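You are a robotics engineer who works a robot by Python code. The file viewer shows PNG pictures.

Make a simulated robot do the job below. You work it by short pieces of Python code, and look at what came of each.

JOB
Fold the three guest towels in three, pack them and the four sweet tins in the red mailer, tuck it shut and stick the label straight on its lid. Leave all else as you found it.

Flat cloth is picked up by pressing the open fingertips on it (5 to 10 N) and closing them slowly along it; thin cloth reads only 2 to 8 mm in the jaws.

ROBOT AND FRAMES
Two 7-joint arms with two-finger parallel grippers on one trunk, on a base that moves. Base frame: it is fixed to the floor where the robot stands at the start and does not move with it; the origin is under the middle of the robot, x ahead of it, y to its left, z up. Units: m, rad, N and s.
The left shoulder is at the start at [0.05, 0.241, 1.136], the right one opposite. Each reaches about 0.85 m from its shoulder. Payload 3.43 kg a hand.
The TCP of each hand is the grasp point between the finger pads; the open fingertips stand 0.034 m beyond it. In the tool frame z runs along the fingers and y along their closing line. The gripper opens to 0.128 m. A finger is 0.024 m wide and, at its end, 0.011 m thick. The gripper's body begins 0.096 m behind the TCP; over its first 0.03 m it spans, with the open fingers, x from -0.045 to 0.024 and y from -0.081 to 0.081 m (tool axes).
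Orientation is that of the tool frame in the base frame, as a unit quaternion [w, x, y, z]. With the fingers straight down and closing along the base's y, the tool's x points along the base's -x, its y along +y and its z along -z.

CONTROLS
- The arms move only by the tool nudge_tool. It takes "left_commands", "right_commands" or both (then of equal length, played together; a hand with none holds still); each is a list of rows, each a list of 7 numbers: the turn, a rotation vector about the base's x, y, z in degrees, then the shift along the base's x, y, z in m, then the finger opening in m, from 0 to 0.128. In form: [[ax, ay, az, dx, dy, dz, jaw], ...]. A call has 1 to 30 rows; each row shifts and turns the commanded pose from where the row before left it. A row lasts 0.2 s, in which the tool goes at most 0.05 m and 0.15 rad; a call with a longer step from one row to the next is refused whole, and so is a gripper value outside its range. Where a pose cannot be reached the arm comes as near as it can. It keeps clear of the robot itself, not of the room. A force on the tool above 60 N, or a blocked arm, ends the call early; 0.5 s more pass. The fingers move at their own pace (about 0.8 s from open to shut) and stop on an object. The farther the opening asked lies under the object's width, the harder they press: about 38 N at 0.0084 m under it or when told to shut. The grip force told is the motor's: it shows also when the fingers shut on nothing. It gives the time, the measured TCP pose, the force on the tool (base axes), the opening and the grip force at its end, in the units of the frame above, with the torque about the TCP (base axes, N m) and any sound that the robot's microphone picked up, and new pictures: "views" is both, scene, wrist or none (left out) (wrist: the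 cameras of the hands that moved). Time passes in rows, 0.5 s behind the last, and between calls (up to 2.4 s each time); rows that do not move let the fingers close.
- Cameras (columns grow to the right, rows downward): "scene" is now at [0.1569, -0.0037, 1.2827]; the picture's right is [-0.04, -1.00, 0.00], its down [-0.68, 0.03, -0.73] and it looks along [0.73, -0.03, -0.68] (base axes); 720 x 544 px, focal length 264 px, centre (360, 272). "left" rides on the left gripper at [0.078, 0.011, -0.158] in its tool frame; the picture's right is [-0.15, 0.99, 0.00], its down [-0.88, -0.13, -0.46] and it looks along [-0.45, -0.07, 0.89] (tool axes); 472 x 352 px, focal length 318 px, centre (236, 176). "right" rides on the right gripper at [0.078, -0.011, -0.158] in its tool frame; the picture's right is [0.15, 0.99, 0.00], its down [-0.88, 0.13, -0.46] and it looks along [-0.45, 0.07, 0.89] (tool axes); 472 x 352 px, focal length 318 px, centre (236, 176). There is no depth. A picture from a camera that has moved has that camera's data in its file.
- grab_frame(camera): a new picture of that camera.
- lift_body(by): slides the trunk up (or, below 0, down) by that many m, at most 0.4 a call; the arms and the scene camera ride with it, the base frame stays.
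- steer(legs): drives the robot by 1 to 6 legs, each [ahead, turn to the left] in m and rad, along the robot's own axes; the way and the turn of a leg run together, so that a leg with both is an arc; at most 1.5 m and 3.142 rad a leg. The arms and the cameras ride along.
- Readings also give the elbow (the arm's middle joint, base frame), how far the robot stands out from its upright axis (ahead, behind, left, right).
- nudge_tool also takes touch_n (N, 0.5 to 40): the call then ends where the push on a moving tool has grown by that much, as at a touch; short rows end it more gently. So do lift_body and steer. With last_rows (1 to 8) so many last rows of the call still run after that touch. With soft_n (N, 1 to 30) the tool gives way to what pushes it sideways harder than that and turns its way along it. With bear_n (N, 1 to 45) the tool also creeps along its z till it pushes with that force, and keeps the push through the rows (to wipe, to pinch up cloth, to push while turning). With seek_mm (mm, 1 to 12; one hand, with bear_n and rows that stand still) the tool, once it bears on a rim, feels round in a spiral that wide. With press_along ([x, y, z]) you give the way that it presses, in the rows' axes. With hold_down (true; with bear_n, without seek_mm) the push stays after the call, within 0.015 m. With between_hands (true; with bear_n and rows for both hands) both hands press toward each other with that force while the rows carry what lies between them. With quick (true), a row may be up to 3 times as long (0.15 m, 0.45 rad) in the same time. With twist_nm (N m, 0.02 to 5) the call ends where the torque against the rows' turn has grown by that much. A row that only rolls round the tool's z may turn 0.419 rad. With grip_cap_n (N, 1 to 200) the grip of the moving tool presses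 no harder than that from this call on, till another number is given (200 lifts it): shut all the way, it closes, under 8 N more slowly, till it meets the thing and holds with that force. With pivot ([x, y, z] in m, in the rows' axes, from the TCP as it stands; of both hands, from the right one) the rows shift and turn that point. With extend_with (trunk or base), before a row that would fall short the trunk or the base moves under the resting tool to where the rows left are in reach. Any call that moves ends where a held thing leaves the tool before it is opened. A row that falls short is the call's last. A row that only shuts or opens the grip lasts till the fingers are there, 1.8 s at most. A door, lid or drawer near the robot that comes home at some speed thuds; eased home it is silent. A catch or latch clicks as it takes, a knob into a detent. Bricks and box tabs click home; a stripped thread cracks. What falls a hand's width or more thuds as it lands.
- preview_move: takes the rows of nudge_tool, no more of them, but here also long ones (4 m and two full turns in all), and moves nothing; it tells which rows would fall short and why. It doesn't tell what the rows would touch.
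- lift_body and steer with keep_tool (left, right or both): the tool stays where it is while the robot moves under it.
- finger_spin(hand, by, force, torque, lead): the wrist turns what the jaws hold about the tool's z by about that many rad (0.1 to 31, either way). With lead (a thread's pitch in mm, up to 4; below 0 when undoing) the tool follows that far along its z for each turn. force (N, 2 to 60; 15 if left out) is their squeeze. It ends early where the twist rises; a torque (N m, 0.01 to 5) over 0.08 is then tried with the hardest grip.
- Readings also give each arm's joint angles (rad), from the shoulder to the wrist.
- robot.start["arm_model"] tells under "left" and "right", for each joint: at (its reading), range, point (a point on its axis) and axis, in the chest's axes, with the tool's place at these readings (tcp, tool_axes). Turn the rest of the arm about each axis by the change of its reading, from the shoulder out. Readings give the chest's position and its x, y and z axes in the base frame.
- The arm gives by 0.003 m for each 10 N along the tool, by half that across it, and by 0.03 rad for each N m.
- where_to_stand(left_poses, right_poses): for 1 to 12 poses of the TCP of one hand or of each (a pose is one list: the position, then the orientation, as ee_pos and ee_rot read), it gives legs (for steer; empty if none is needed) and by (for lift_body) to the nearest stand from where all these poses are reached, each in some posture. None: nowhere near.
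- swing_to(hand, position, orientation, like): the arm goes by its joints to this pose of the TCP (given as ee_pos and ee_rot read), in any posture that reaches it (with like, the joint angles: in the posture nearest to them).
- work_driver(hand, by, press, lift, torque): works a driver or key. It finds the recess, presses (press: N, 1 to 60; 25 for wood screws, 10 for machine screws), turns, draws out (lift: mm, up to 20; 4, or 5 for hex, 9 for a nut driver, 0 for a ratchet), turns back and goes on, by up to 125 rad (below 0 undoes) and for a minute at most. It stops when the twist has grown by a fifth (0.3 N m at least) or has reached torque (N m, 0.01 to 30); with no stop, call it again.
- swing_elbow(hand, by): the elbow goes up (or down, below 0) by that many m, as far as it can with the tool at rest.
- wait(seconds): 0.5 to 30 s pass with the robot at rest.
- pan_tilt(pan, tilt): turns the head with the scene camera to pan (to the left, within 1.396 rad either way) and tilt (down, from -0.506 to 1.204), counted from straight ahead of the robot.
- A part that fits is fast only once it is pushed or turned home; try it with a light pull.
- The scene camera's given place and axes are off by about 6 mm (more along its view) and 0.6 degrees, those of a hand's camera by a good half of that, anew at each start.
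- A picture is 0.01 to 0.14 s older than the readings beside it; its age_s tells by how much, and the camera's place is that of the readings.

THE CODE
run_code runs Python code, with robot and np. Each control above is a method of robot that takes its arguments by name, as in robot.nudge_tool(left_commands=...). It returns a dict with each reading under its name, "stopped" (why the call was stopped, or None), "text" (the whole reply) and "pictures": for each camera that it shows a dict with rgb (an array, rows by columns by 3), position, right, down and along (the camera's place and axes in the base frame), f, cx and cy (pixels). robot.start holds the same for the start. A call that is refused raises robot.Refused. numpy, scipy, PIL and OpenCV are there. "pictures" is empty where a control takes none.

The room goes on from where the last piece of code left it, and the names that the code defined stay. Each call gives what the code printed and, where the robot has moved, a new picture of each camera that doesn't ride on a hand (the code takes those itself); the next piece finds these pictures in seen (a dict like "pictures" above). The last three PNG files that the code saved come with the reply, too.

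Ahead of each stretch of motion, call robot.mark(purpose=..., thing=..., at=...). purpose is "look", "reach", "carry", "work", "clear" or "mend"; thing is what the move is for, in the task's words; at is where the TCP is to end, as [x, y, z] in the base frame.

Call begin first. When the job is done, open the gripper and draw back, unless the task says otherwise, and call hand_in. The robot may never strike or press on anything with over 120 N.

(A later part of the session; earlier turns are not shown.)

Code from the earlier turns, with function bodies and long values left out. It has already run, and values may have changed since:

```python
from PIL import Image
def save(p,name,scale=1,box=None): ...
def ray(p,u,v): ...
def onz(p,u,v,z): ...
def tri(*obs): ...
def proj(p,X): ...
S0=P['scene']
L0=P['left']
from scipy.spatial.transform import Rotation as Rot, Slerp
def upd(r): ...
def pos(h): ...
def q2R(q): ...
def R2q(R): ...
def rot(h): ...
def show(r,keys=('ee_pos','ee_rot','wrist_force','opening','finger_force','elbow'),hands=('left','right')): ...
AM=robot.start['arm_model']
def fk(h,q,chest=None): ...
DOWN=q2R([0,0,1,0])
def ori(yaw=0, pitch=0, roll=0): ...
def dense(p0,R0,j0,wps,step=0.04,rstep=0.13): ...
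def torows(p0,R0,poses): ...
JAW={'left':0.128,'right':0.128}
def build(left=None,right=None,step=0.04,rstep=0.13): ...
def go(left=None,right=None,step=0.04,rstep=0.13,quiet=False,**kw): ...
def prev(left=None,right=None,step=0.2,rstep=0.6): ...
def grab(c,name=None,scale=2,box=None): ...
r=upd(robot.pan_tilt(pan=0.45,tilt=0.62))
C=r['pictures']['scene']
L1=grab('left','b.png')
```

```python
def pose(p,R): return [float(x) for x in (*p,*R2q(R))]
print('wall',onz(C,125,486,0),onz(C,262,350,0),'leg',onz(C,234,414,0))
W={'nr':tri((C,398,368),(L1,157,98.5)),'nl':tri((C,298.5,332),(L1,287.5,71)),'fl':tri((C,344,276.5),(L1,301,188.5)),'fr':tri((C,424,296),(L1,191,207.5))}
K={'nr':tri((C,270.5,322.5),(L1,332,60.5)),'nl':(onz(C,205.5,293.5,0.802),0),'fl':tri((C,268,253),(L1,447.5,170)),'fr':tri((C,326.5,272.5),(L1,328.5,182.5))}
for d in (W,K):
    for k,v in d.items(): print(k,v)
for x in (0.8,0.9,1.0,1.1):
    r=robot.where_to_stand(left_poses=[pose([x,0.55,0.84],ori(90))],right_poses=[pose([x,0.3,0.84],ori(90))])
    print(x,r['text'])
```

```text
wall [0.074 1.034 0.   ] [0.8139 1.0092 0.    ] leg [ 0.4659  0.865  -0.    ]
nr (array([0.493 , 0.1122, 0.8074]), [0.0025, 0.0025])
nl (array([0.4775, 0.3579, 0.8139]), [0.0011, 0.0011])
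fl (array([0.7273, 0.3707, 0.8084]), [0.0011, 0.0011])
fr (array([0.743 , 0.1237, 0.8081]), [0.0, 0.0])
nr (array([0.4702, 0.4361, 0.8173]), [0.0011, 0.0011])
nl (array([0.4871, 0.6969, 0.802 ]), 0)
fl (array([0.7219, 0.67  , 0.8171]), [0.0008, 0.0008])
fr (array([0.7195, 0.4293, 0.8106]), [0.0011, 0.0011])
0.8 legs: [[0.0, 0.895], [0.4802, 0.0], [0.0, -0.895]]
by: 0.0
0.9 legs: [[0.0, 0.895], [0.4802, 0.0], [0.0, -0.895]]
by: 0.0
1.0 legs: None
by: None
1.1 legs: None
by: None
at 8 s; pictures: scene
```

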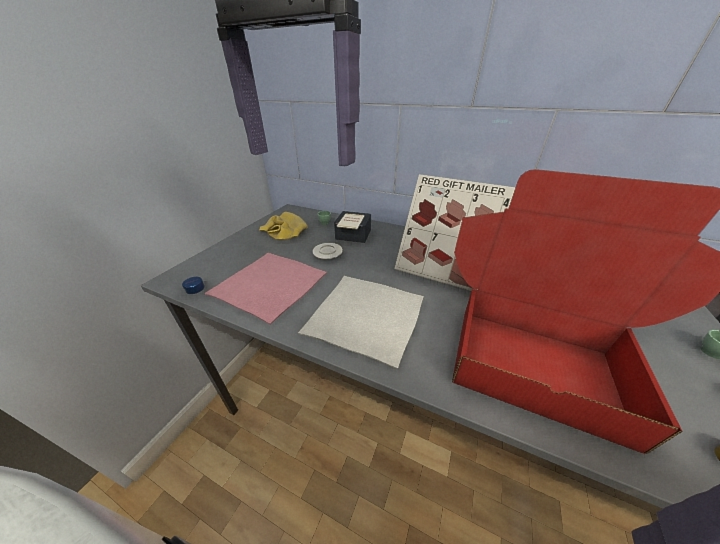

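```python
def ik(h,p,R,q0,it=60):
    q=np.array(q0,float); rg=np.array(AM[h]['range']); Rm=R.as_matrix()
    for _ in range(it):
        t,Rt,pts,ax=fk(h,q)
        e=np.r_[p-t,0.3*Rot.from_matrix(Rm@Rt.T).as_rotvec()]
        if np.linalg.norm(e)<2e-4: break
        J=np.vstack([np.cross(ax,t-pts).T,0.3*ax.T])
        dq=J.T@np.linalg.solve(J@J.T+1e-4*np.eye(6),e)
        dq*=min(1,0.4/np.abs(dq).max())
        q=np.clip(q+dq,rg[:,0]+0.03,rg[:,1]-0.03)
    return q,np.linalg.norm(e),pts
def tochest(p,R,base,cz=1.1363):
    Z=Rot.from_euler('z',-base[2]); return Z.apply(np.array(p)-[base[0],base[1],cz]),Z*R
rng=np.random.default_rng(0)
def feas(h,p,R,base,cz=1.1363,n=8):
    pc,Rc=tochest(p,R,base,cz); rg=np.array(AM[h]['range']); best=None
    for i in range(n):
        q0=np.array(AM['left']['at'])+rng.normal(0,0.35,7)
        q0[6]=rng.uniform(-2.5,2.5)
        if h=='right': q0=q0*SG
        q,e,pts=ik(h,pc,Rc,q0)
        if e<1e-3 and pts[3][2]+cz>0.98:
            m=np.min(np.minimum(q-rg[:,0],rg[:,1]-q)[[0,1,2,4,5,6]])
            if best is None or m>best[0]: best=(round(m,2),q.round(2),(pts[3]+[0,0,cz]).round(2))
    return best
# mirror signs
ql=np.array(AM['left']['at'])
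import itertools
tl,Rl,pl,_=fk('left',ql)
bestS=None
for s in itertools.product([1,-1],repeat=7):
    t,Rr,pr,_=fk('right',ql*np.array(s))
    e=np.abs(pr*[1,-1,1]-pl).sum()+np.abs(Rr[:,0]*[1,-1,1]-Rl[:,0]).sum()
    if bestS is None or e<bestS[0]: bestS=(e,s)
print(bestS); SG=np.array(bestS[1])
import time;t0=time.time()
for name,base,pts in [('white',(0.25,0.28,0),[(0.5,0.34,0.14),(0.72,0.35,0.145)]),('pink',(0.25,0.28,0.4),[(0.5,0.67,0.465),(0.72,0.67,0.46)]),('box',(0.25,0.28,-0.55),[(0.58,-0.05,-0.255)])]:
    for x,yl,yr in pts:
        for yaw in (90,-90):
            print(name,x,yaw,'L',feas('left',[x,yl,0.835],ori(yaw),base),'R',feas('right',[x,yr,0.835],ori(yaw),base))
print(time.time()-t0)
```

```text
(np.float64(0.0016315157924713824), (1, 1, 1, 1, 1, 1, 1))
white 0.5 90 L (np.float64(0.62), array([ 1.57,  0.38, -1.83,  2.33, -1.76,  1.39,  0.39]), array([0.34, 0.34, 1.13])) R None
white 0.5 -90 L (np.float64(0.27), array([ 1.67,  0.35, -1.92,  2.33, -1.72,  1.28, -2.73]), array([0.35, 0.33, 1.16])) R None
white 0.72 90 L (np.float64(0.67), array([ 1.66,  0.35, -1.9 ,  1.58, -1.49,  1.28, -0.37]), array([0.35, 0.33, 1.16])) R (np.float64(0.33), array([ 1.43,  0.58, -1.59,  1.68, -1.7 ,  1.49,  2.68]), array([ 0.32, -0.39,  1.1 ]))
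white 0.72 -90 L (np.float64(0.28), array([ 1.19,  0.36, -1.26,  1.58, -1.93,  1.73,  2.71]), array([0.33, 0.33, 1.03])) R (np.float64(0.68), array([ 1.61,  0.55, -1.83,  1.68, -1.56,  1.33, -0.46]), array([ 0.32, -0.39,  1.14]))
pink 0.5 90 L (np.float64(0.52), array([ 1.33,  1.08, -1.52,  2.1 , -1.75,  1.49, -0.95]), array([0.21, 0.51, 1.1 ])) R (np.float64(0.41), array([ 1.42,  0.  , -1.65,  1.81, -1.74,  1.53, -2.49]), array([ 0.36, -0.22,  1.09]))
pink 0.5 -90 L (np.float64(0.5), array([ 1.31,  1.08, -1.49,  2.1 , -1.75,  1.5 ,  2.19]), array([0.21, 0.51, 1.1 ])) R (np.float64(0.41), array([ 1.4 ,  0.01, -1.63,  1.81, -1.76,  1.55,  0.64]), array([ 0.36, -0.22,  1.08]))
pink 0.72 90 L (np.float64(0.63), array([ 1.55,  0.41, -1.77,  1.09, -1.49,  1.38, -1.29]), array([0.34, 0.35, 1.13])) R (np.float64(0.03), array([ 1.1 ,  0.1 , -1.07,  1.3 , -2.16,  1.83,  2.97]), array([ 0.33, -0.26,  1.01]))
pink 0.72 -90 L (np.float64(0.58), array([ 1.5 ,  0.41, -1.66,  1.09, -1.58,  1.43,  1.85]), array([0.34, 0.35, 1.11])) R (np.float64(0.58), array([ 1.55,  0.17, -1.75,  1.3 , -1.55,  1.39, -0.04]), array([ 0.36, -0.28,  1.13]))
box 0.58 90 L (np.float64(0.24), array([ 1.41, -0.16, -1.57,  1.12, -1.73,  1.53,  0.26]), array([0.35, 0.17, 1.09])) R (np.float64(0.67), array([ 1.61,  0.68, -1.85,  1.26, -1.46,  1.33,  1.58]), array([ 0.3 , -0.42,  1.14]))
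box 0.58 -90 L (np.float64(0.12), array([ 1.42, -0.16, -1.59,  1.12, -1.71,  1.51, -2.88]), array([0.35, 0.17, 1.09])) R (np.float64(0.65), array([ 1.57,  0.69, -1.79,  1.26, -1.5 ,  1.36, -1.56]), array([ 0.3 , -0.42,  1.13]))
0.7115864753723145
at 8 s; pictures: none, as the robot has not moved
```

```python
def oriw(yaw,rollx=0,pitch=0):
    return Rot.from_euler('y',pitch,degrees=True)*Rot.from_euler('x',rollx,degrees=True)*Rot.from_euler('z',yaw,degrees=True)*DOWN
def prev2(left,right):
    a={}
    for h,w in (('left',left),('right',right)):
        if w: a[h+'_commands']=torows(pos(h),rot(h),w)
    return robot.preview_move(**a)['text']
for sep,ro,de in [(0.26,0,0),(0.23,0,0),(0.21,0,0),(0.21,5,0),(0.21,10,0),(0.21,0,15),(0.21,0,25),(0.19,10,0)]:
    RL=oriw(90+de,-ro);RR=oriw(-90+de,ro)
    t=prev2([(np.array([0.42,0.2,1.0]),RL,0.05),(np.array([0.42,sep/2,0.9]),RL,0.05)],[(np.array([0.42,-0.2,1.0]),RR,0.05),(np.array([0.42,-sep/2,0.9]),RR,0.05)])
    print(sep,ro,de,RL.as_matrix()[:,2],t)
```

```text
0.26 0 0 [ 0.  0. -1.] right hand would fall short: row 2 (row 2: joint 1, 2 at its end (1 is at the shoulder); short by 0.01 m and 0.0 rad; another posture of the arm reaches the last pose; with extend_with the robot looks for a place from which the rows are in reach)
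0.23 0 0 [ 0.  0. -1.] right hand would fall short: row 2 (row 2: joint 1, 2 at its end (1 is at the shoulder); short by 0.026 m and 0.0 rad; another posture of the arm reaches the last pose; with extend_with the robot looks for a place from which the rows are in reach)
0.21 0 0 [ 0.  0. -1.] right hand would fall short: row 2 (row 2: joint 1, 2 at its end (1 is at the shoulder); short by 0.036 m and 0.0 rad; another posture of the arm reaches the last pose; with extend_with the robot looks for a place from which the rows are in reach)
0.21 5 0 [ 0.     -0.0872 -0.9962] right hand would fall short: row 2 (row 2: joint 1, 2 at its end (1 is at the shoulder); short by 0.013 m and 0.0 rad; another posture of the arm reaches the last pose; with extend_with the robot looks for a place from which the rows are in reach)
0.21 10 0 [-0.     -0.1736 -0.9848] every row is in reach
0.21 0 15 [ 0.  0. -1.] right hand would fall short: row 2 (row 2: joint 1, 2 at its end (1 is at the shoulder); short by 0.036 m and 0.0 rad; another posture of the arm reaches the last pose; with extend_with the robot looks for a place from which the rows are in reach)
0.21 0 25 [ 0.  0. -1.] right hand would fall short: row 2 (row 2: joint 1, 2 at its end (1 is at the shoulder); short by 0.036 m and 0.0 rad; another posture of the arm reaches the last pose; with extend_with the robot looks for a place from which the rows are in reach)
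0.19 10 0 [-0.     -0.1736 -0.9848] right hand would fall short: row 2 (row 2: joint 1, 2 at its end (1 is at the shoulder); short by 0.004 m and 0.0 rad; another posture of the arm reaches the last pose; with extend_with the robot looks for a place from which the rows are in reach)
at 8 s; pictures: scene
```

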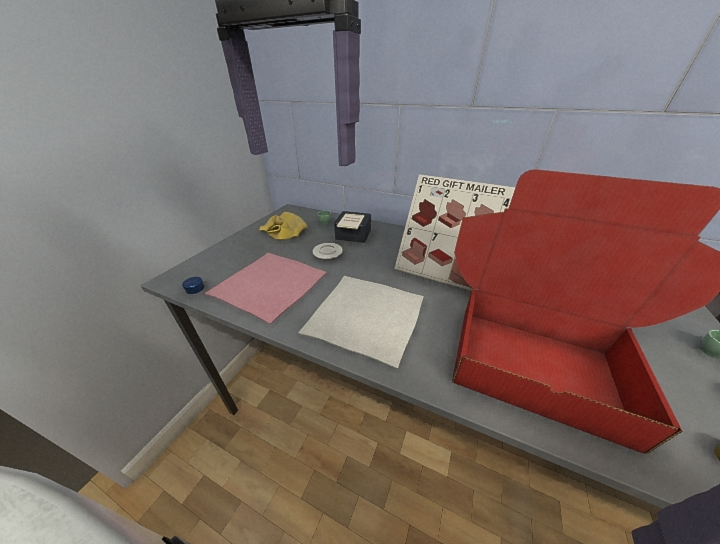

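```python
for sep,ro,de in [(0.26,0,0),(0.24,0,0),(0.22,0,0),(0.20,0,0),(0.18,0,0),(0.15,0,0),(0.1,0,0),(0.2,5,0),(0.2,10,0),(0.2,0,15),(0.2,0,25)]:
    RL=oriw(90+de,-ro);RR=oriw(-90+de,ro)
    t=prev2([(np.array([0.42,0.15,1.0]),RL,0.05),(np.array([0.42,-0.17+sep,0.95]),RL,0.05)],[(np.array([0.42,-0.2,1.0]),RR,0.05),(np.array([0.42,-0.17,0.95]),RR,0.05)])
    print(sep,ro,de,t)
```

```text
0.26 0 0 every row is in reach
0.24 0 0 every row is in reach
0.22 0 0 every row is in reach
0.2 0 0 every row is in reach
0.18 0 0 every row is in reach
0.15 0 0 every row is in reach
0.1 0 0 left hand would fall short: row 2 (row 2: the arm would meet the other arm; short by 0.025 m and 0.0 rad; another posture of the arm reaches the last pose; with extend_with the robot looks for a place from which the rows are in reach)
0.2 5 0 every row is in reach
0.2 10 0 every row is in reach
0.2 0 15 every row is in reach
0.2 0 25 every row is in reach
at 8 s; pictures: scene
```

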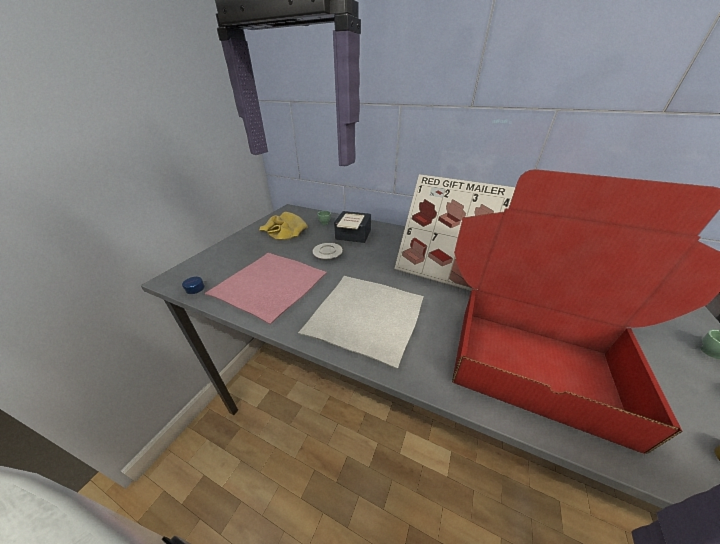

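```python
RL=oriw(90,-5);RR=oriw(-90,5)
pr=[0.36,-0.2,1.05]
b=feas('right',pr,RR,(0,0,0),n=15);print(b)
robot.mark(purpose="reach",thing="white guest towel",at=pr)
try:
    r=upd(robot.swing_to(hand='right',position=pr,orientation=R2q(RR),like=[float(x) for x in b[1]]))
    show(r,keys=('ee_pos','ee_rot','elbow','joint angles'))
except robot.Refused as e: print('refused',e)
```

```text
(np.float64(0.29), array([ 1.95,  0.95, -1.49,  2.08, -1.15,  1.72, -0.39]), array([ 0.23, -0.48,  1.21]))
t 12.6 stopped: None
  left {'ee_pos': [0.4499, 0.27, 1.2496], 'ee_rot': [0.001, -0.003, 1.0, -0.003], 'elbow': [0.215, 0.398, 1.347], 'joint angles': [2.51, 0.588, -1.984, 1.161, -0.918, 2.007, -2.58]}
  right {'ee_pos': [0.36, -0.2003, 1.0497], 'ee_rot': [-0.03, 0.706, 0.707, 0.03], 'elbow': [0.229, -0.482, 1.215], 'joint angles': [1.988, 0.951, -1.534, 2.073, -1.136, 1.698, -0.4]}
at 13 s; pictures: scene
```

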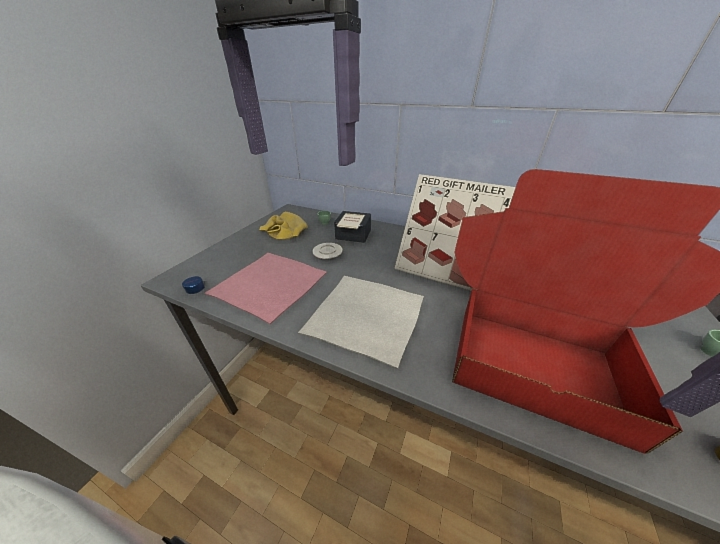

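```python
robot.mark(purpose="reach",thing="white guest towel",at=[0.59,0.08,1.05])
r=upd(robot.steer(legs=[[0,0.883],[0.362,0],[0,-0.883]]))
show(r); print(r['robot x, y, heading'], r['stands out'])
D=r['pictures']['scene']; save(D,'a.png',2)
L2=grab('left','b.png');R2=grab('right','c.png')
```

```text
t 19.6 stopped: None
  left {'ee_pos': [0.6741, 0.5639, 1.2498], 'ee_rot': [0.0, -0.015, 1.0, -0.001], 'wrist_force': [-1.8, 0.3, 0.1], 'opening': 0.128, 'finger_force': 0.1, 'elbow': [0.437, 0.686, 1.347]}
  right {'ee_pos': [0.596, 0.0921, 1.05], 'ee_rot': [-0.032, 0.697, 0.716, 0.031], 'wrist_force': [-1.2, -0.8, -0.8], 'opening': 0.128, 'finger_force': 0.0, 'elbow': [0.471, -0.193, 1.215]}
[0.2299, 0.2827, 0.024] [0.5, 0.28, 0.47, 0.54]
at 20 s; pictures: scene, a.png, b.png, c.png
```

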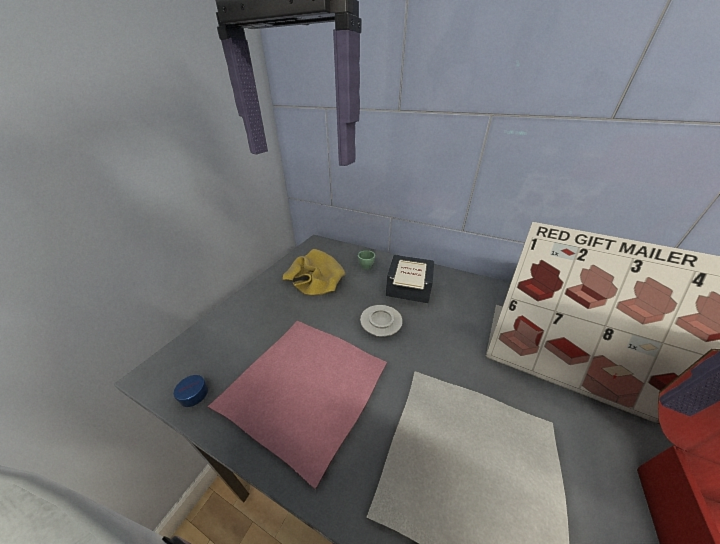

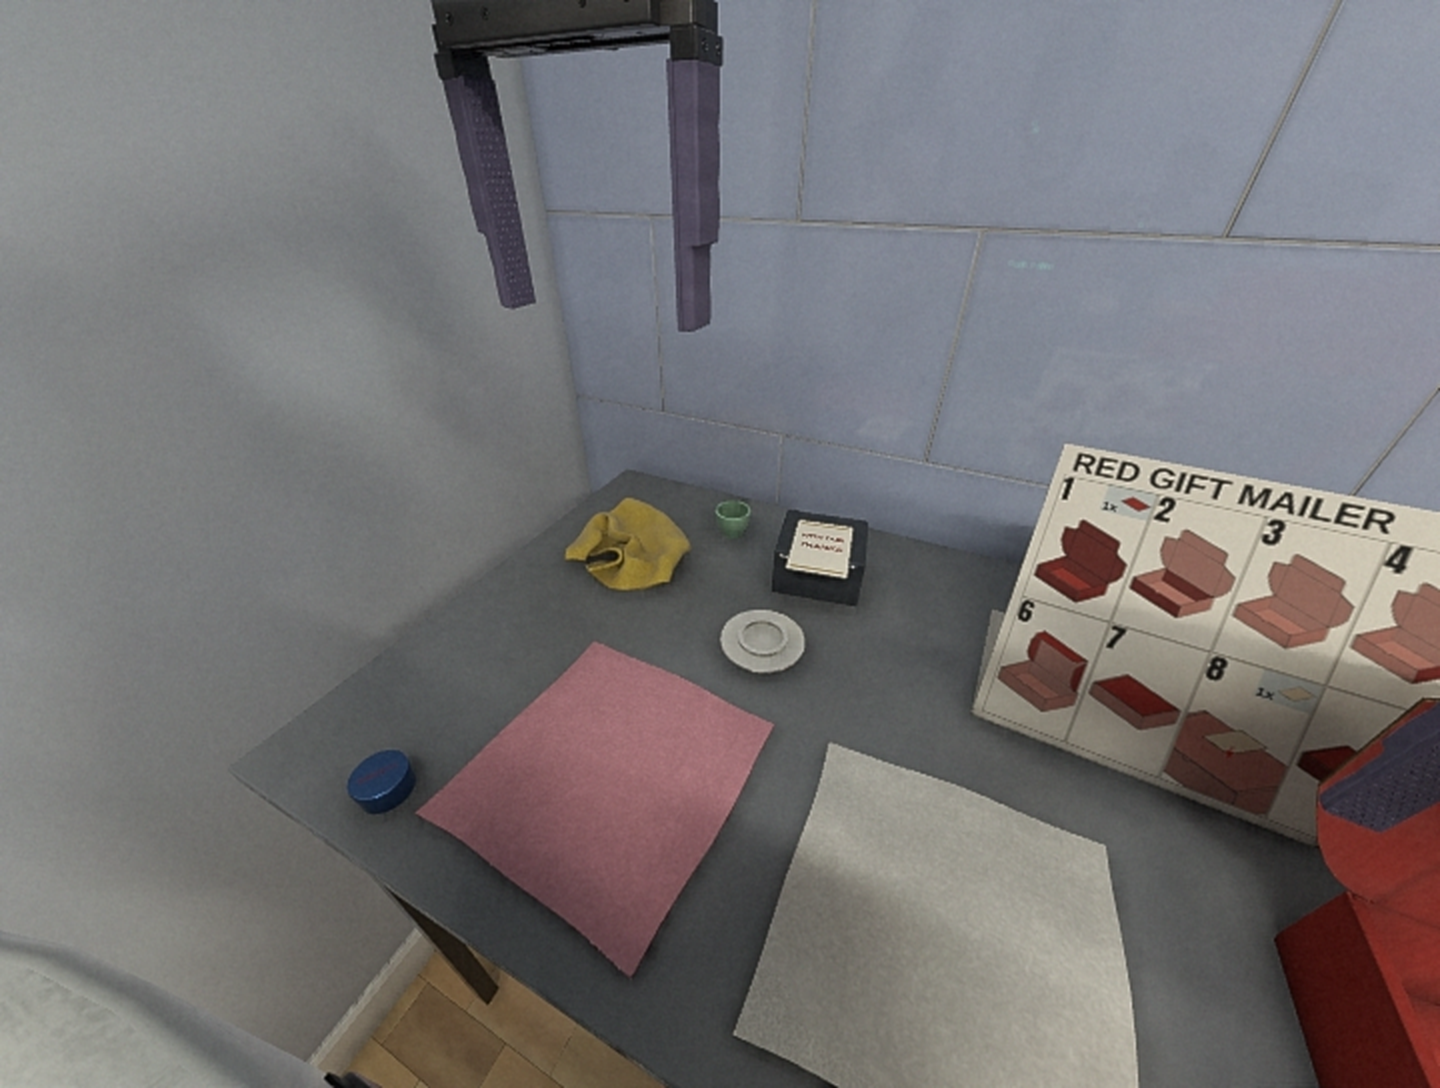

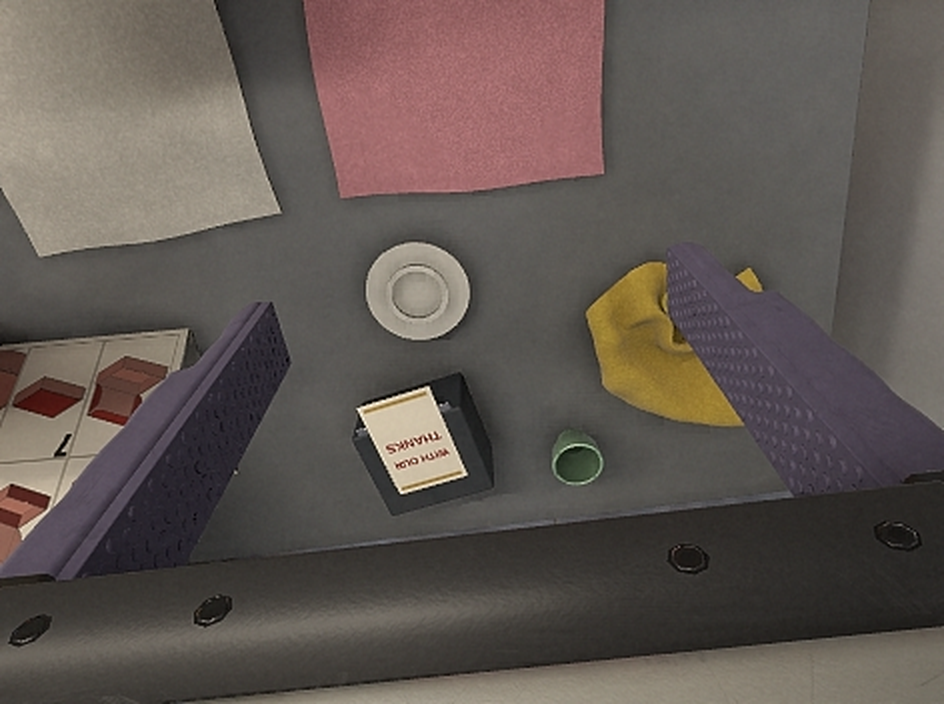

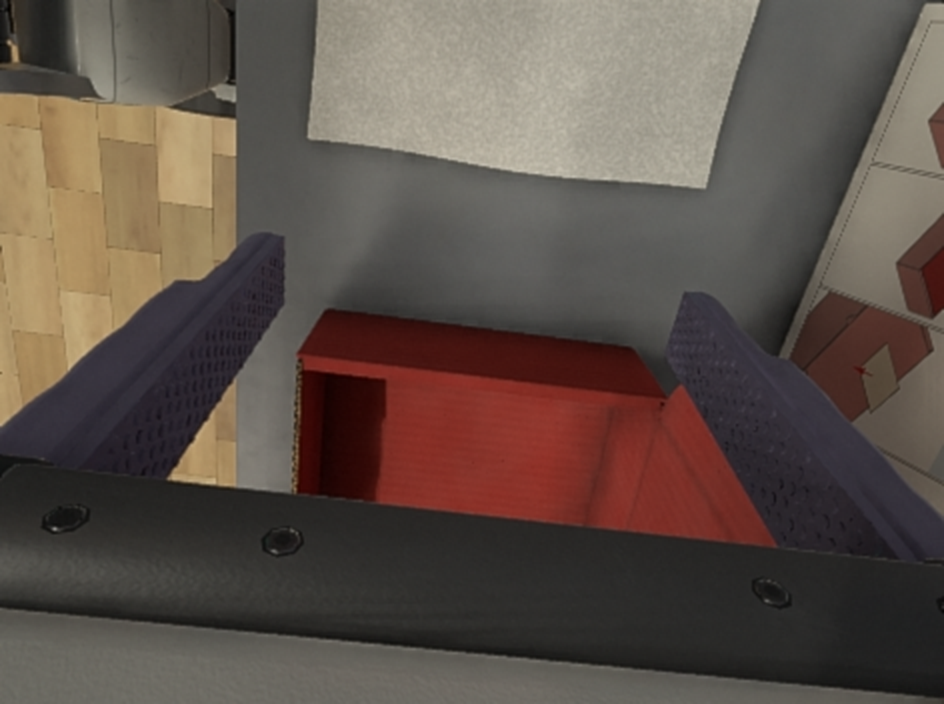

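```python
save(D,'a.png',5,(480,215,720,425))
save(D,'b.png',9,(270,235,370,305))
save(L2,'c.png',6,(270,110,430,230))
print('W fl',tri((D,414.5,372),(C,344,276.5),(L1,301,188.5),(L2,141,106)))
print('W fr',tri((D,552.5,422.5),(C,424,296),(L1,191,207.5),(L2,20,128.5),(R2,353,94)))
print('W nl',tri((D,367,517),(C,298.5,332),(L1,287.5,71)))
print('W nr',tri((C,398,368),(L1,157,98.5),(R2,154,69.5),(L0,290,87.5)))
print('P fr',tri((D,386.5,362.5),(C,326.5,272.5),(L1,328.5,182.5),(L2,170,99)))
print('P fl',tri((D,298,321),(C,268,253),(L1,447.5,170),(L2,302.5,87)))
print('P nr',tri((D,316,488),(C,270.5,322.5),(L1,332,60.5)))
print('P nl',tri((D,208,406),(C,205.5,293.5),(S0,16.5,343)))
print('box nl bottom',tri((R2,164,154.5),(L0,178.5,125),(L1,105,117)))
print('box fl bottom',tri((R2,318,173.5),(D,638,469)))
print('box nl top',tri((R2,149,178),(L0,160,163),(L1,87,131)))
print('box fl top',tri((R2,332,199),(D,675,447)))
```

```text
W fl (array([0.7305, 0.3729, 0.8041]), [0.0037, 0.0011, 0.0023, 0.0024])
W fr (array([0.7448, 0.1241, 0.8051]), [0.0037, 0.0012, 0.0011, 0.0036, 0.0017])
W nl (array([0.4781, 0.3609, 0.8105]), [0.0038, 0.0007, 0.0034])
W nr (array([0.4936, 0.1118, 0.8064]), [0.0028, 0.0022, 0.0002, 0.0007])
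P fr (array([0.723 , 0.4322, 0.8064]), [0.0043, 0.0008, 0.0026, 0.003])
P fl (array([0.7305, 0.6793, 0.808 ]), [0.001, 0.0018, 0.0037, 0.0017])
P nr (array([0.4714, 0.4402, 0.8136]), [0.004, 0.0006, 0.0037])
P nl (array([0.4846, 0.6959, 0.8028]), [0.0029, 0.0018, 0.0017])
box nl bottom (array([0.5147, 0.0036, 0.8078]), [0.002, 0.001, 0.0024])
box fl bottom (array([0.7316, 0.0062, 0.7917]), [0.0027, 0.0027])
box nl top (array([0.5148, 0.004 , 0.8917]), [0.002, 0.0002, 0.0022])
box fl top (array([0.7253, 0.0093, 0.8817]), [0.0015, 0.0015])
at 20 s; pictures: a.png, b.png, c.png
```

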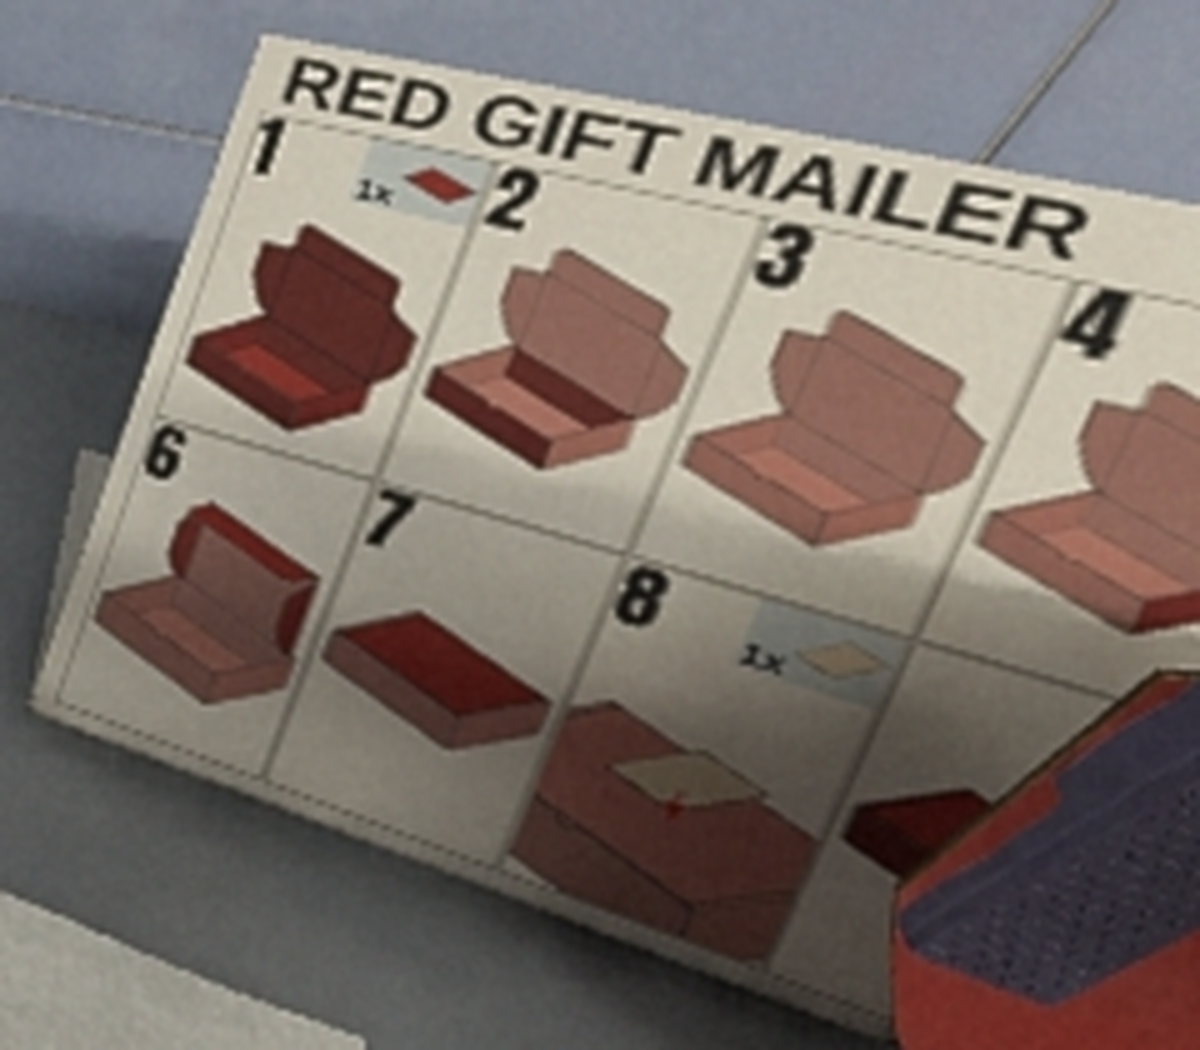

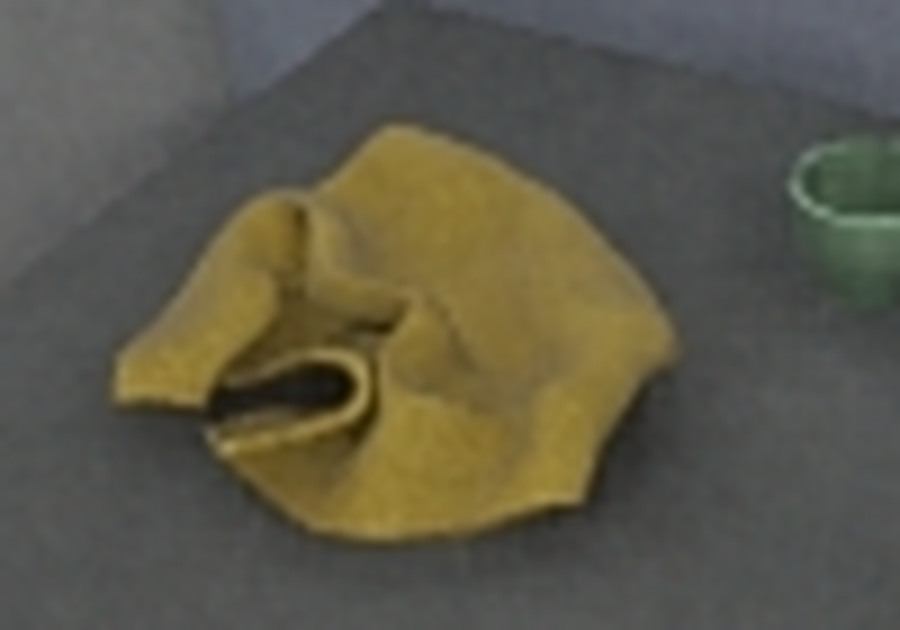

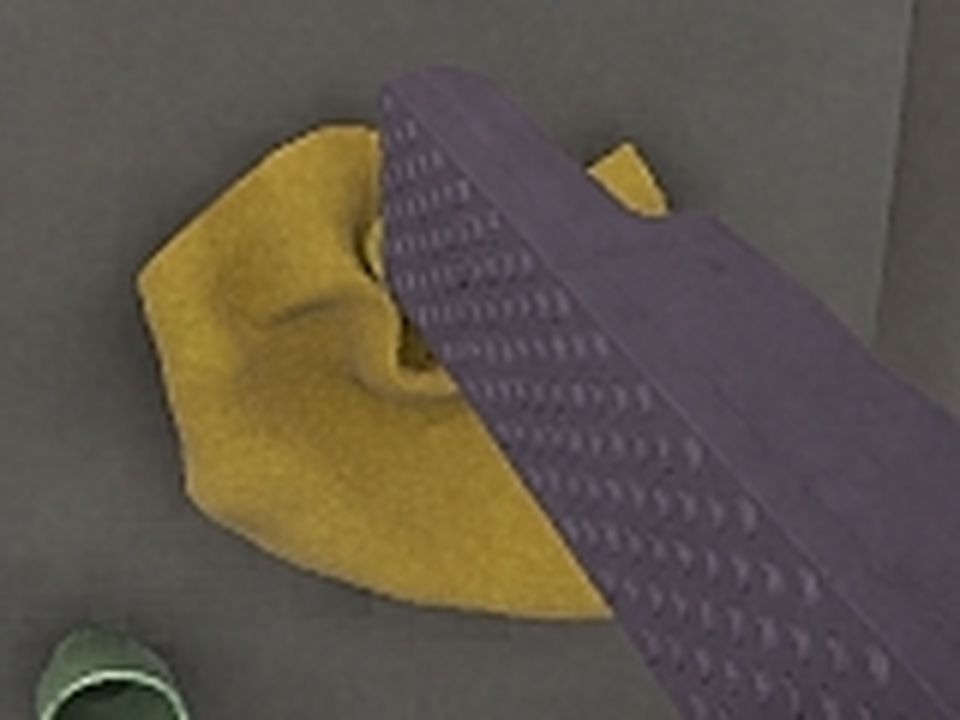

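```python
def sync(left,right,step=0.04,rstep=0.13):
    assert len(left)==len(right)
    cur={h:(pos(h),rot(h)) for h in('left','right')}; out={'left':[],'right':[]}
    for wl,wr in zip(left,right):
        n=1
        for h,w in (('left',wl),('right',wr)):
            p,R=cur[h]; p1=p if w[0] is None else np.array(w[0],float); R1=R if w[1] is None else w[1]
            if len(w)>3 and w[3]: n=max(n,w[3],int(np.ceil(np.linalg.norm(p1-p)/0.049)),int(np.ceil((R1*R.inv()).magnitude()/0.148)))
            else: n=max(n,int(np.ceil(np.linalg.norm(p1-p)/step)),int(np.ceil((R1*R.inv()).magnitude()/rstep)))
            cur[h]=(p1,R1)
        out['left'].append((*wl[:3],n)); out['right'].append((*wr[:3],n))
    return out['left'],out['right']
def go2(left,right,step=0.04,rstep=0.13,**kw):
    l,r_=sync(left,right,step,rstep); return go(left=l,right=r_,**kw)
def prevs(left,right):
    l,r_=sync(left,right,0.15,0.5)
    a={}
    for h,w in (('left',l),('right',r_)):
        ps=[];p=pos(h);R=rot(h);j=JAW[h]
        for x in w:
            p1=p if x[0] is None else np.array(x[0],float);R1=R if x[1] is None else x[1];j1=j if x[2] is None else x[2]
            rv=(R1*R.inv()).as_rotvec()
            for i in range(1,x[3]+1): ps.append((p+(p1-p)*i/x[3],Rot.from_rotvec(rv*i/x[3])*R,j1))
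            p,R,j=p1,R1,j1
        a[h+'_commands']=torows(pos(h),rot(h),ps)[:30]
    print(robot.preview_move(**a)['text'])
def Rz(d): return Rot.from_euler('z',d,degrees=True)
TIP=0.034
def tcp_for(tip,R): return np.array(tip,float)-TIP*R.as_matrix()[:,2]
def tip(h): return pos(h)+TIP*rot(h).as_matrix()[:,2]
ZT=0.803
class Towel:
    def __init__(s,nr,nl,fl,fr):
        s.nr,s.nl,s.fl,s.fr=[np.array([*c[:2],0.]) for c in (nr,nl,fl,fr)]
        u=(s.fl-s.nl)+(s.fr-s.nr); v=(s.nl-s.nr)+(s.fl-s.fr)
        s.L=np.linalg.norm(u)/2; s.Wd=np.linalg.norm(v)/2
        s.yaw=np.degrees((np.arctan2(u[1],u[0])+np.arctan2(-v[0],v[1]))/2)
        s.u=Rz(s.yaw).apply([1,0,0]); s.v=Rz(s.yaw).apply([0,1,0])
        s.RL=Rz(s.yaw)*oriw(90,-5); s.RR=Rz(s.yaw)*oriw(-90,5)
Z=np.array([0,0,1.])
T=Towel((0.494,0.112),(0.480,0.362),(0.731,0.373),(0.745,0.124)); print(T.L,T.Wd,T.yaw)
tl=T.nl-0.018*T.v+0.02*T.u; tr=T.nr+0.018*T.v+0.02*T.u
wl=[(tcp_for(tl+Z*(ZT+0.045),T.RL),T.RL,0.036)]; wr=[(tcp_for(tr+Z*(ZT+0.045),T.RR),T.RR,0.036)]
prevs(wl,wr)
```

```text
0.2512633081052624 0.24989247687755628 2.9174483362229893
every row is in reach
at 20 s; pictures: scene
```

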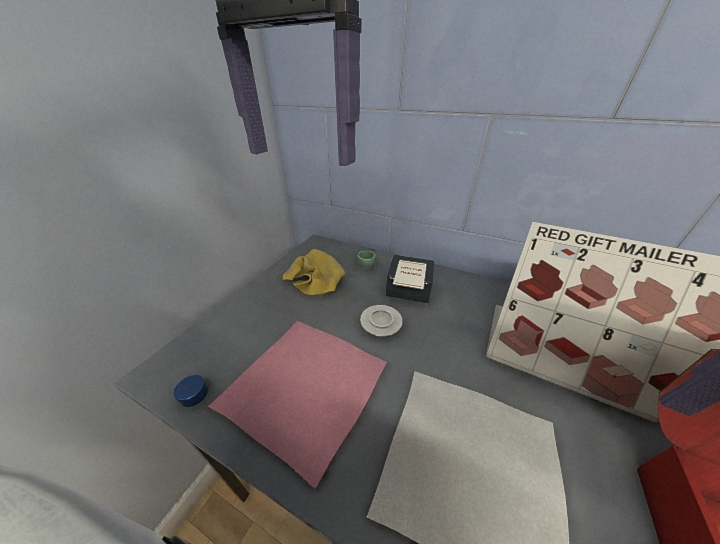

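```python
robot.mark(purpose="reach",thing="white guest towel",at=[float(x) for x in wl[0][0]])
r=upd(robot.pan_tilt(pan=-0.05,tilt=1.0))
E=r['pictures']['scene']
r=go2(wl,wr,step=0.04,views='wrist')
def pics(r=None,cams=('left','right','scene'),sc=2):
    out={}
    for c in cams:
        out[c]=grab(c)
    return out
def mosaic(ps,name='m.png',sc=2):
    ims=[Image.fromarray(p['rgb']).resize((p['rgb'].shape[1]*sc,p['rgb'].shape[0]*sc),Image.LANCZOS) for p in ps]
    Wd=sum(i.width for i in ims);H=max(i.height for i in ims); M=Image.new('RGB',(Wd,H));x=0
    for i in ims: M.paste(i,(x,0));x+=i.width
    M.save(name)
def look(box=None,sc=3):
    global PL,PR,PS
    PL,PR,PS=grab('left'),grab('right'),grab('scene')
    save(PL,'l.png',2);save(PR,'r.png',2)
    if box: save(PS,'s.png',sc,box)
look((160,120,560,480))
print(r['left_joint angles'],r['right_joint angles'])
```

```text
t 24.1 stopped: None
  left {'ee_pos': [0.5011, 0.3481, 0.8816], 'ee_rot': [0.032, 0.725, -0.688, 0.032], 'wrist_force': [-0.4, 0.9, 0.8], 'opening': 0.036, 'finger_force': 0.0, 'elbow': [0.489, 0.545, 1.36]}
  right {'ee_pos': [0.5121, 0.129, 0.8823], 'ee_rot': [-0.032, 0.69, 0.723, 0.03], 'wrist_force': [-1.0, -0.2, -0.9], 'opening': 0.036, 'finger_force': 0.0, 'elbow': [0.491, -0.19, 1.15]}
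  | left joints allow a turn about the tool's z of: [3.316, -4.014]
  | right joints allow a turn about the tool's z of: [2.967, -2.967]
[2.428, 0.091, -2.375, 2.34, -1.129, 0.506, 0.098] [1.663, 0.937, -1.747, 2.48, -1.613, 1.377, -0.056]
at 24 s; pictures: scene, l.png, r.png, s.png
```

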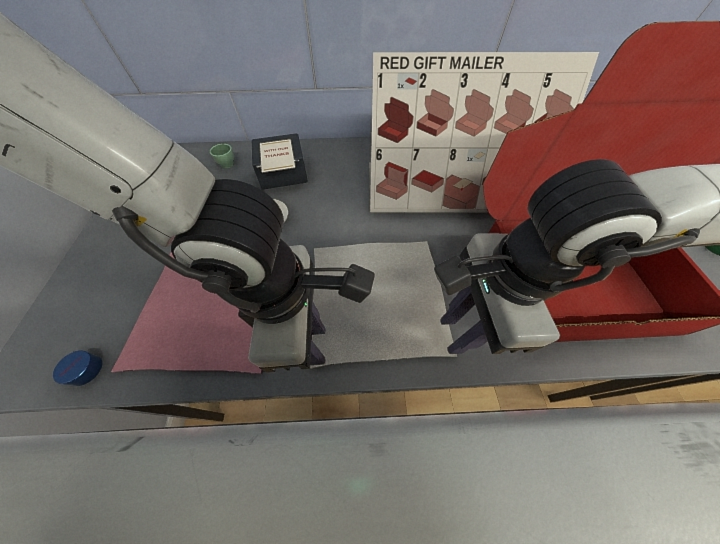

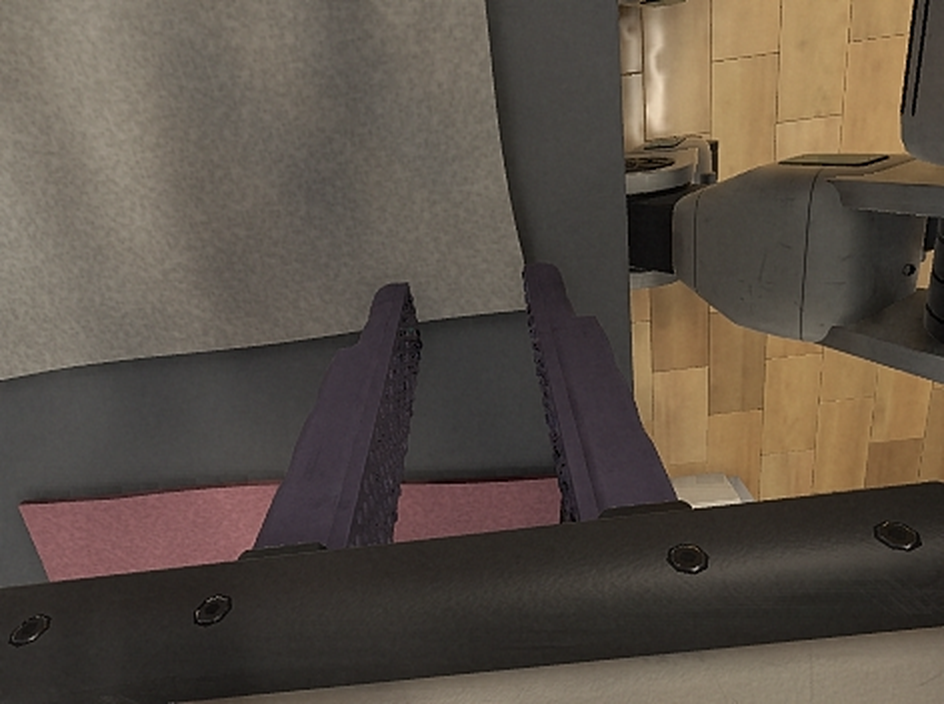

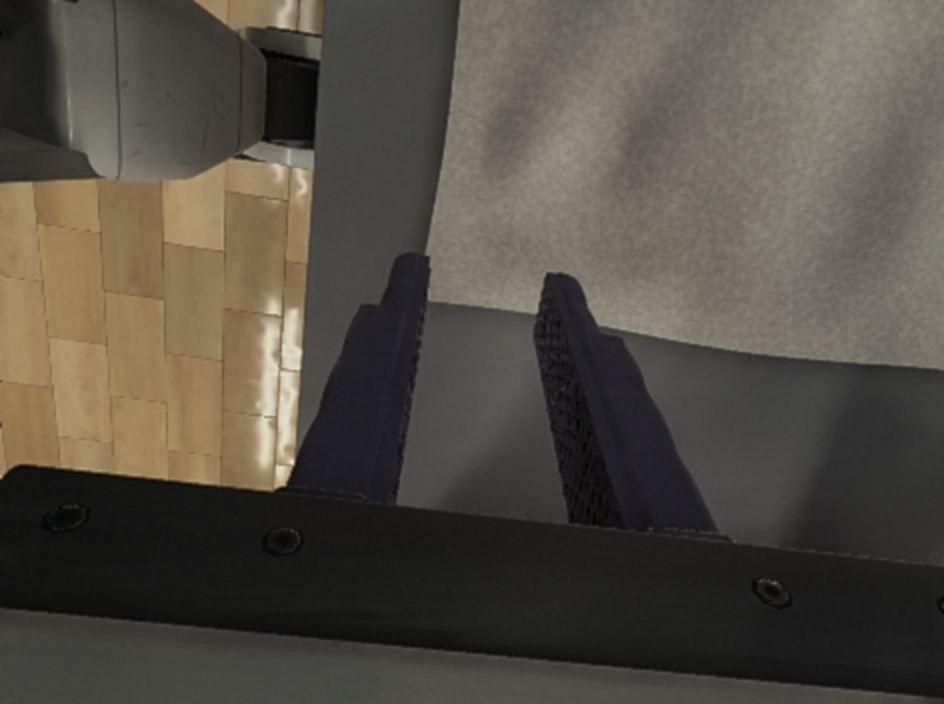

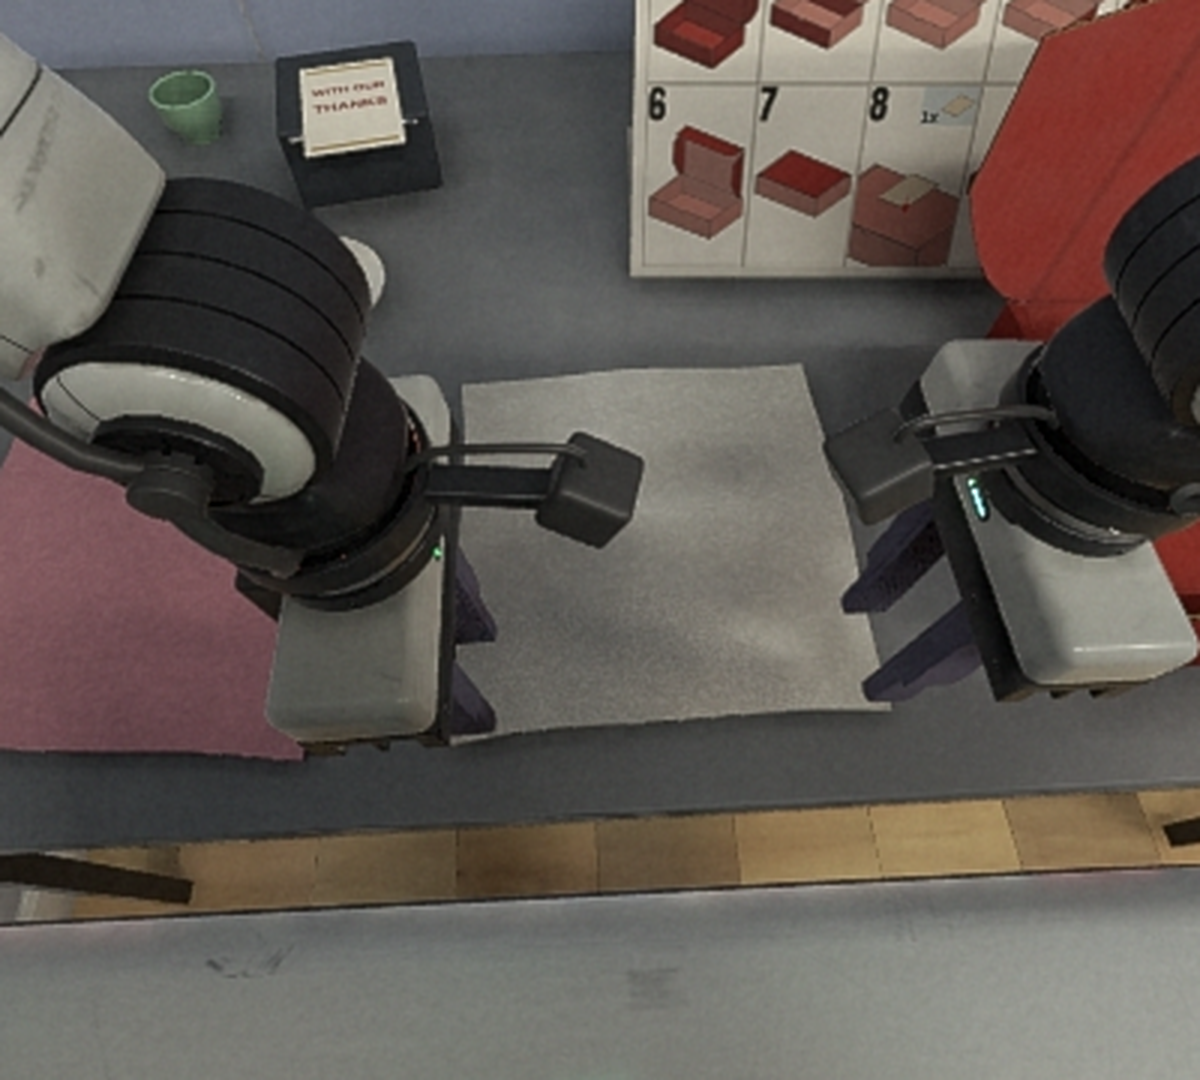

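```python
for u,v in [(243,0),(250,70),(261,128),(262,155),(215,159),(100,177),(0,190)]:
    print('L',(u,v),onz(PL,u,v,0.805))
for u,v in [(230,0),(222,75),(214,122),(216,150.5),(265,156),(400,180)]:
    print('R',(u,v),onz(PR,u,v,0.805))
print(tl,tr)
print('pink fr',tri((PL,10,252),(L2,170,99),(L1,328.5,182.5)))
save(E,'a.png',2)
```

```text
L (243, 0) [0.4895 0.2549 0.805 ]
L (250, 70) [0.4883 0.2998 0.805 ]
L (261, 128) [0.4832 0.3431 0.805 ]
L (262, 155) [0.4838 0.365  0.805 ]
L (215, 159) [0.5216 0.3649 0.805 ]
L (100, 177) [0.6181 0.3718 0.805 ]
L (0, 190) [0.7055 0.3758 0.805 ]
R (230, 0) [0.4909 0.2186 0.805 ]
R (222, 75) [0.4941 0.17   0.805 ]
R (214, 122) [0.4941 0.1347 0.805 ]
R (216, 150.5) [0.4995 0.1123 0.805 ]
R (265, 156) [0.539  0.1152 0.805 ]
R (400, 180) [0.6547 0.1158 0.805 ]
[0.5009 0.345  0.    ] [0.5131 0.131  0.    ]
pink fr (array([0.7221, 0.4322, 0.8069]), [0.0056, 0.0036, 0.0027])
at 24 s; pictures: a.png
```

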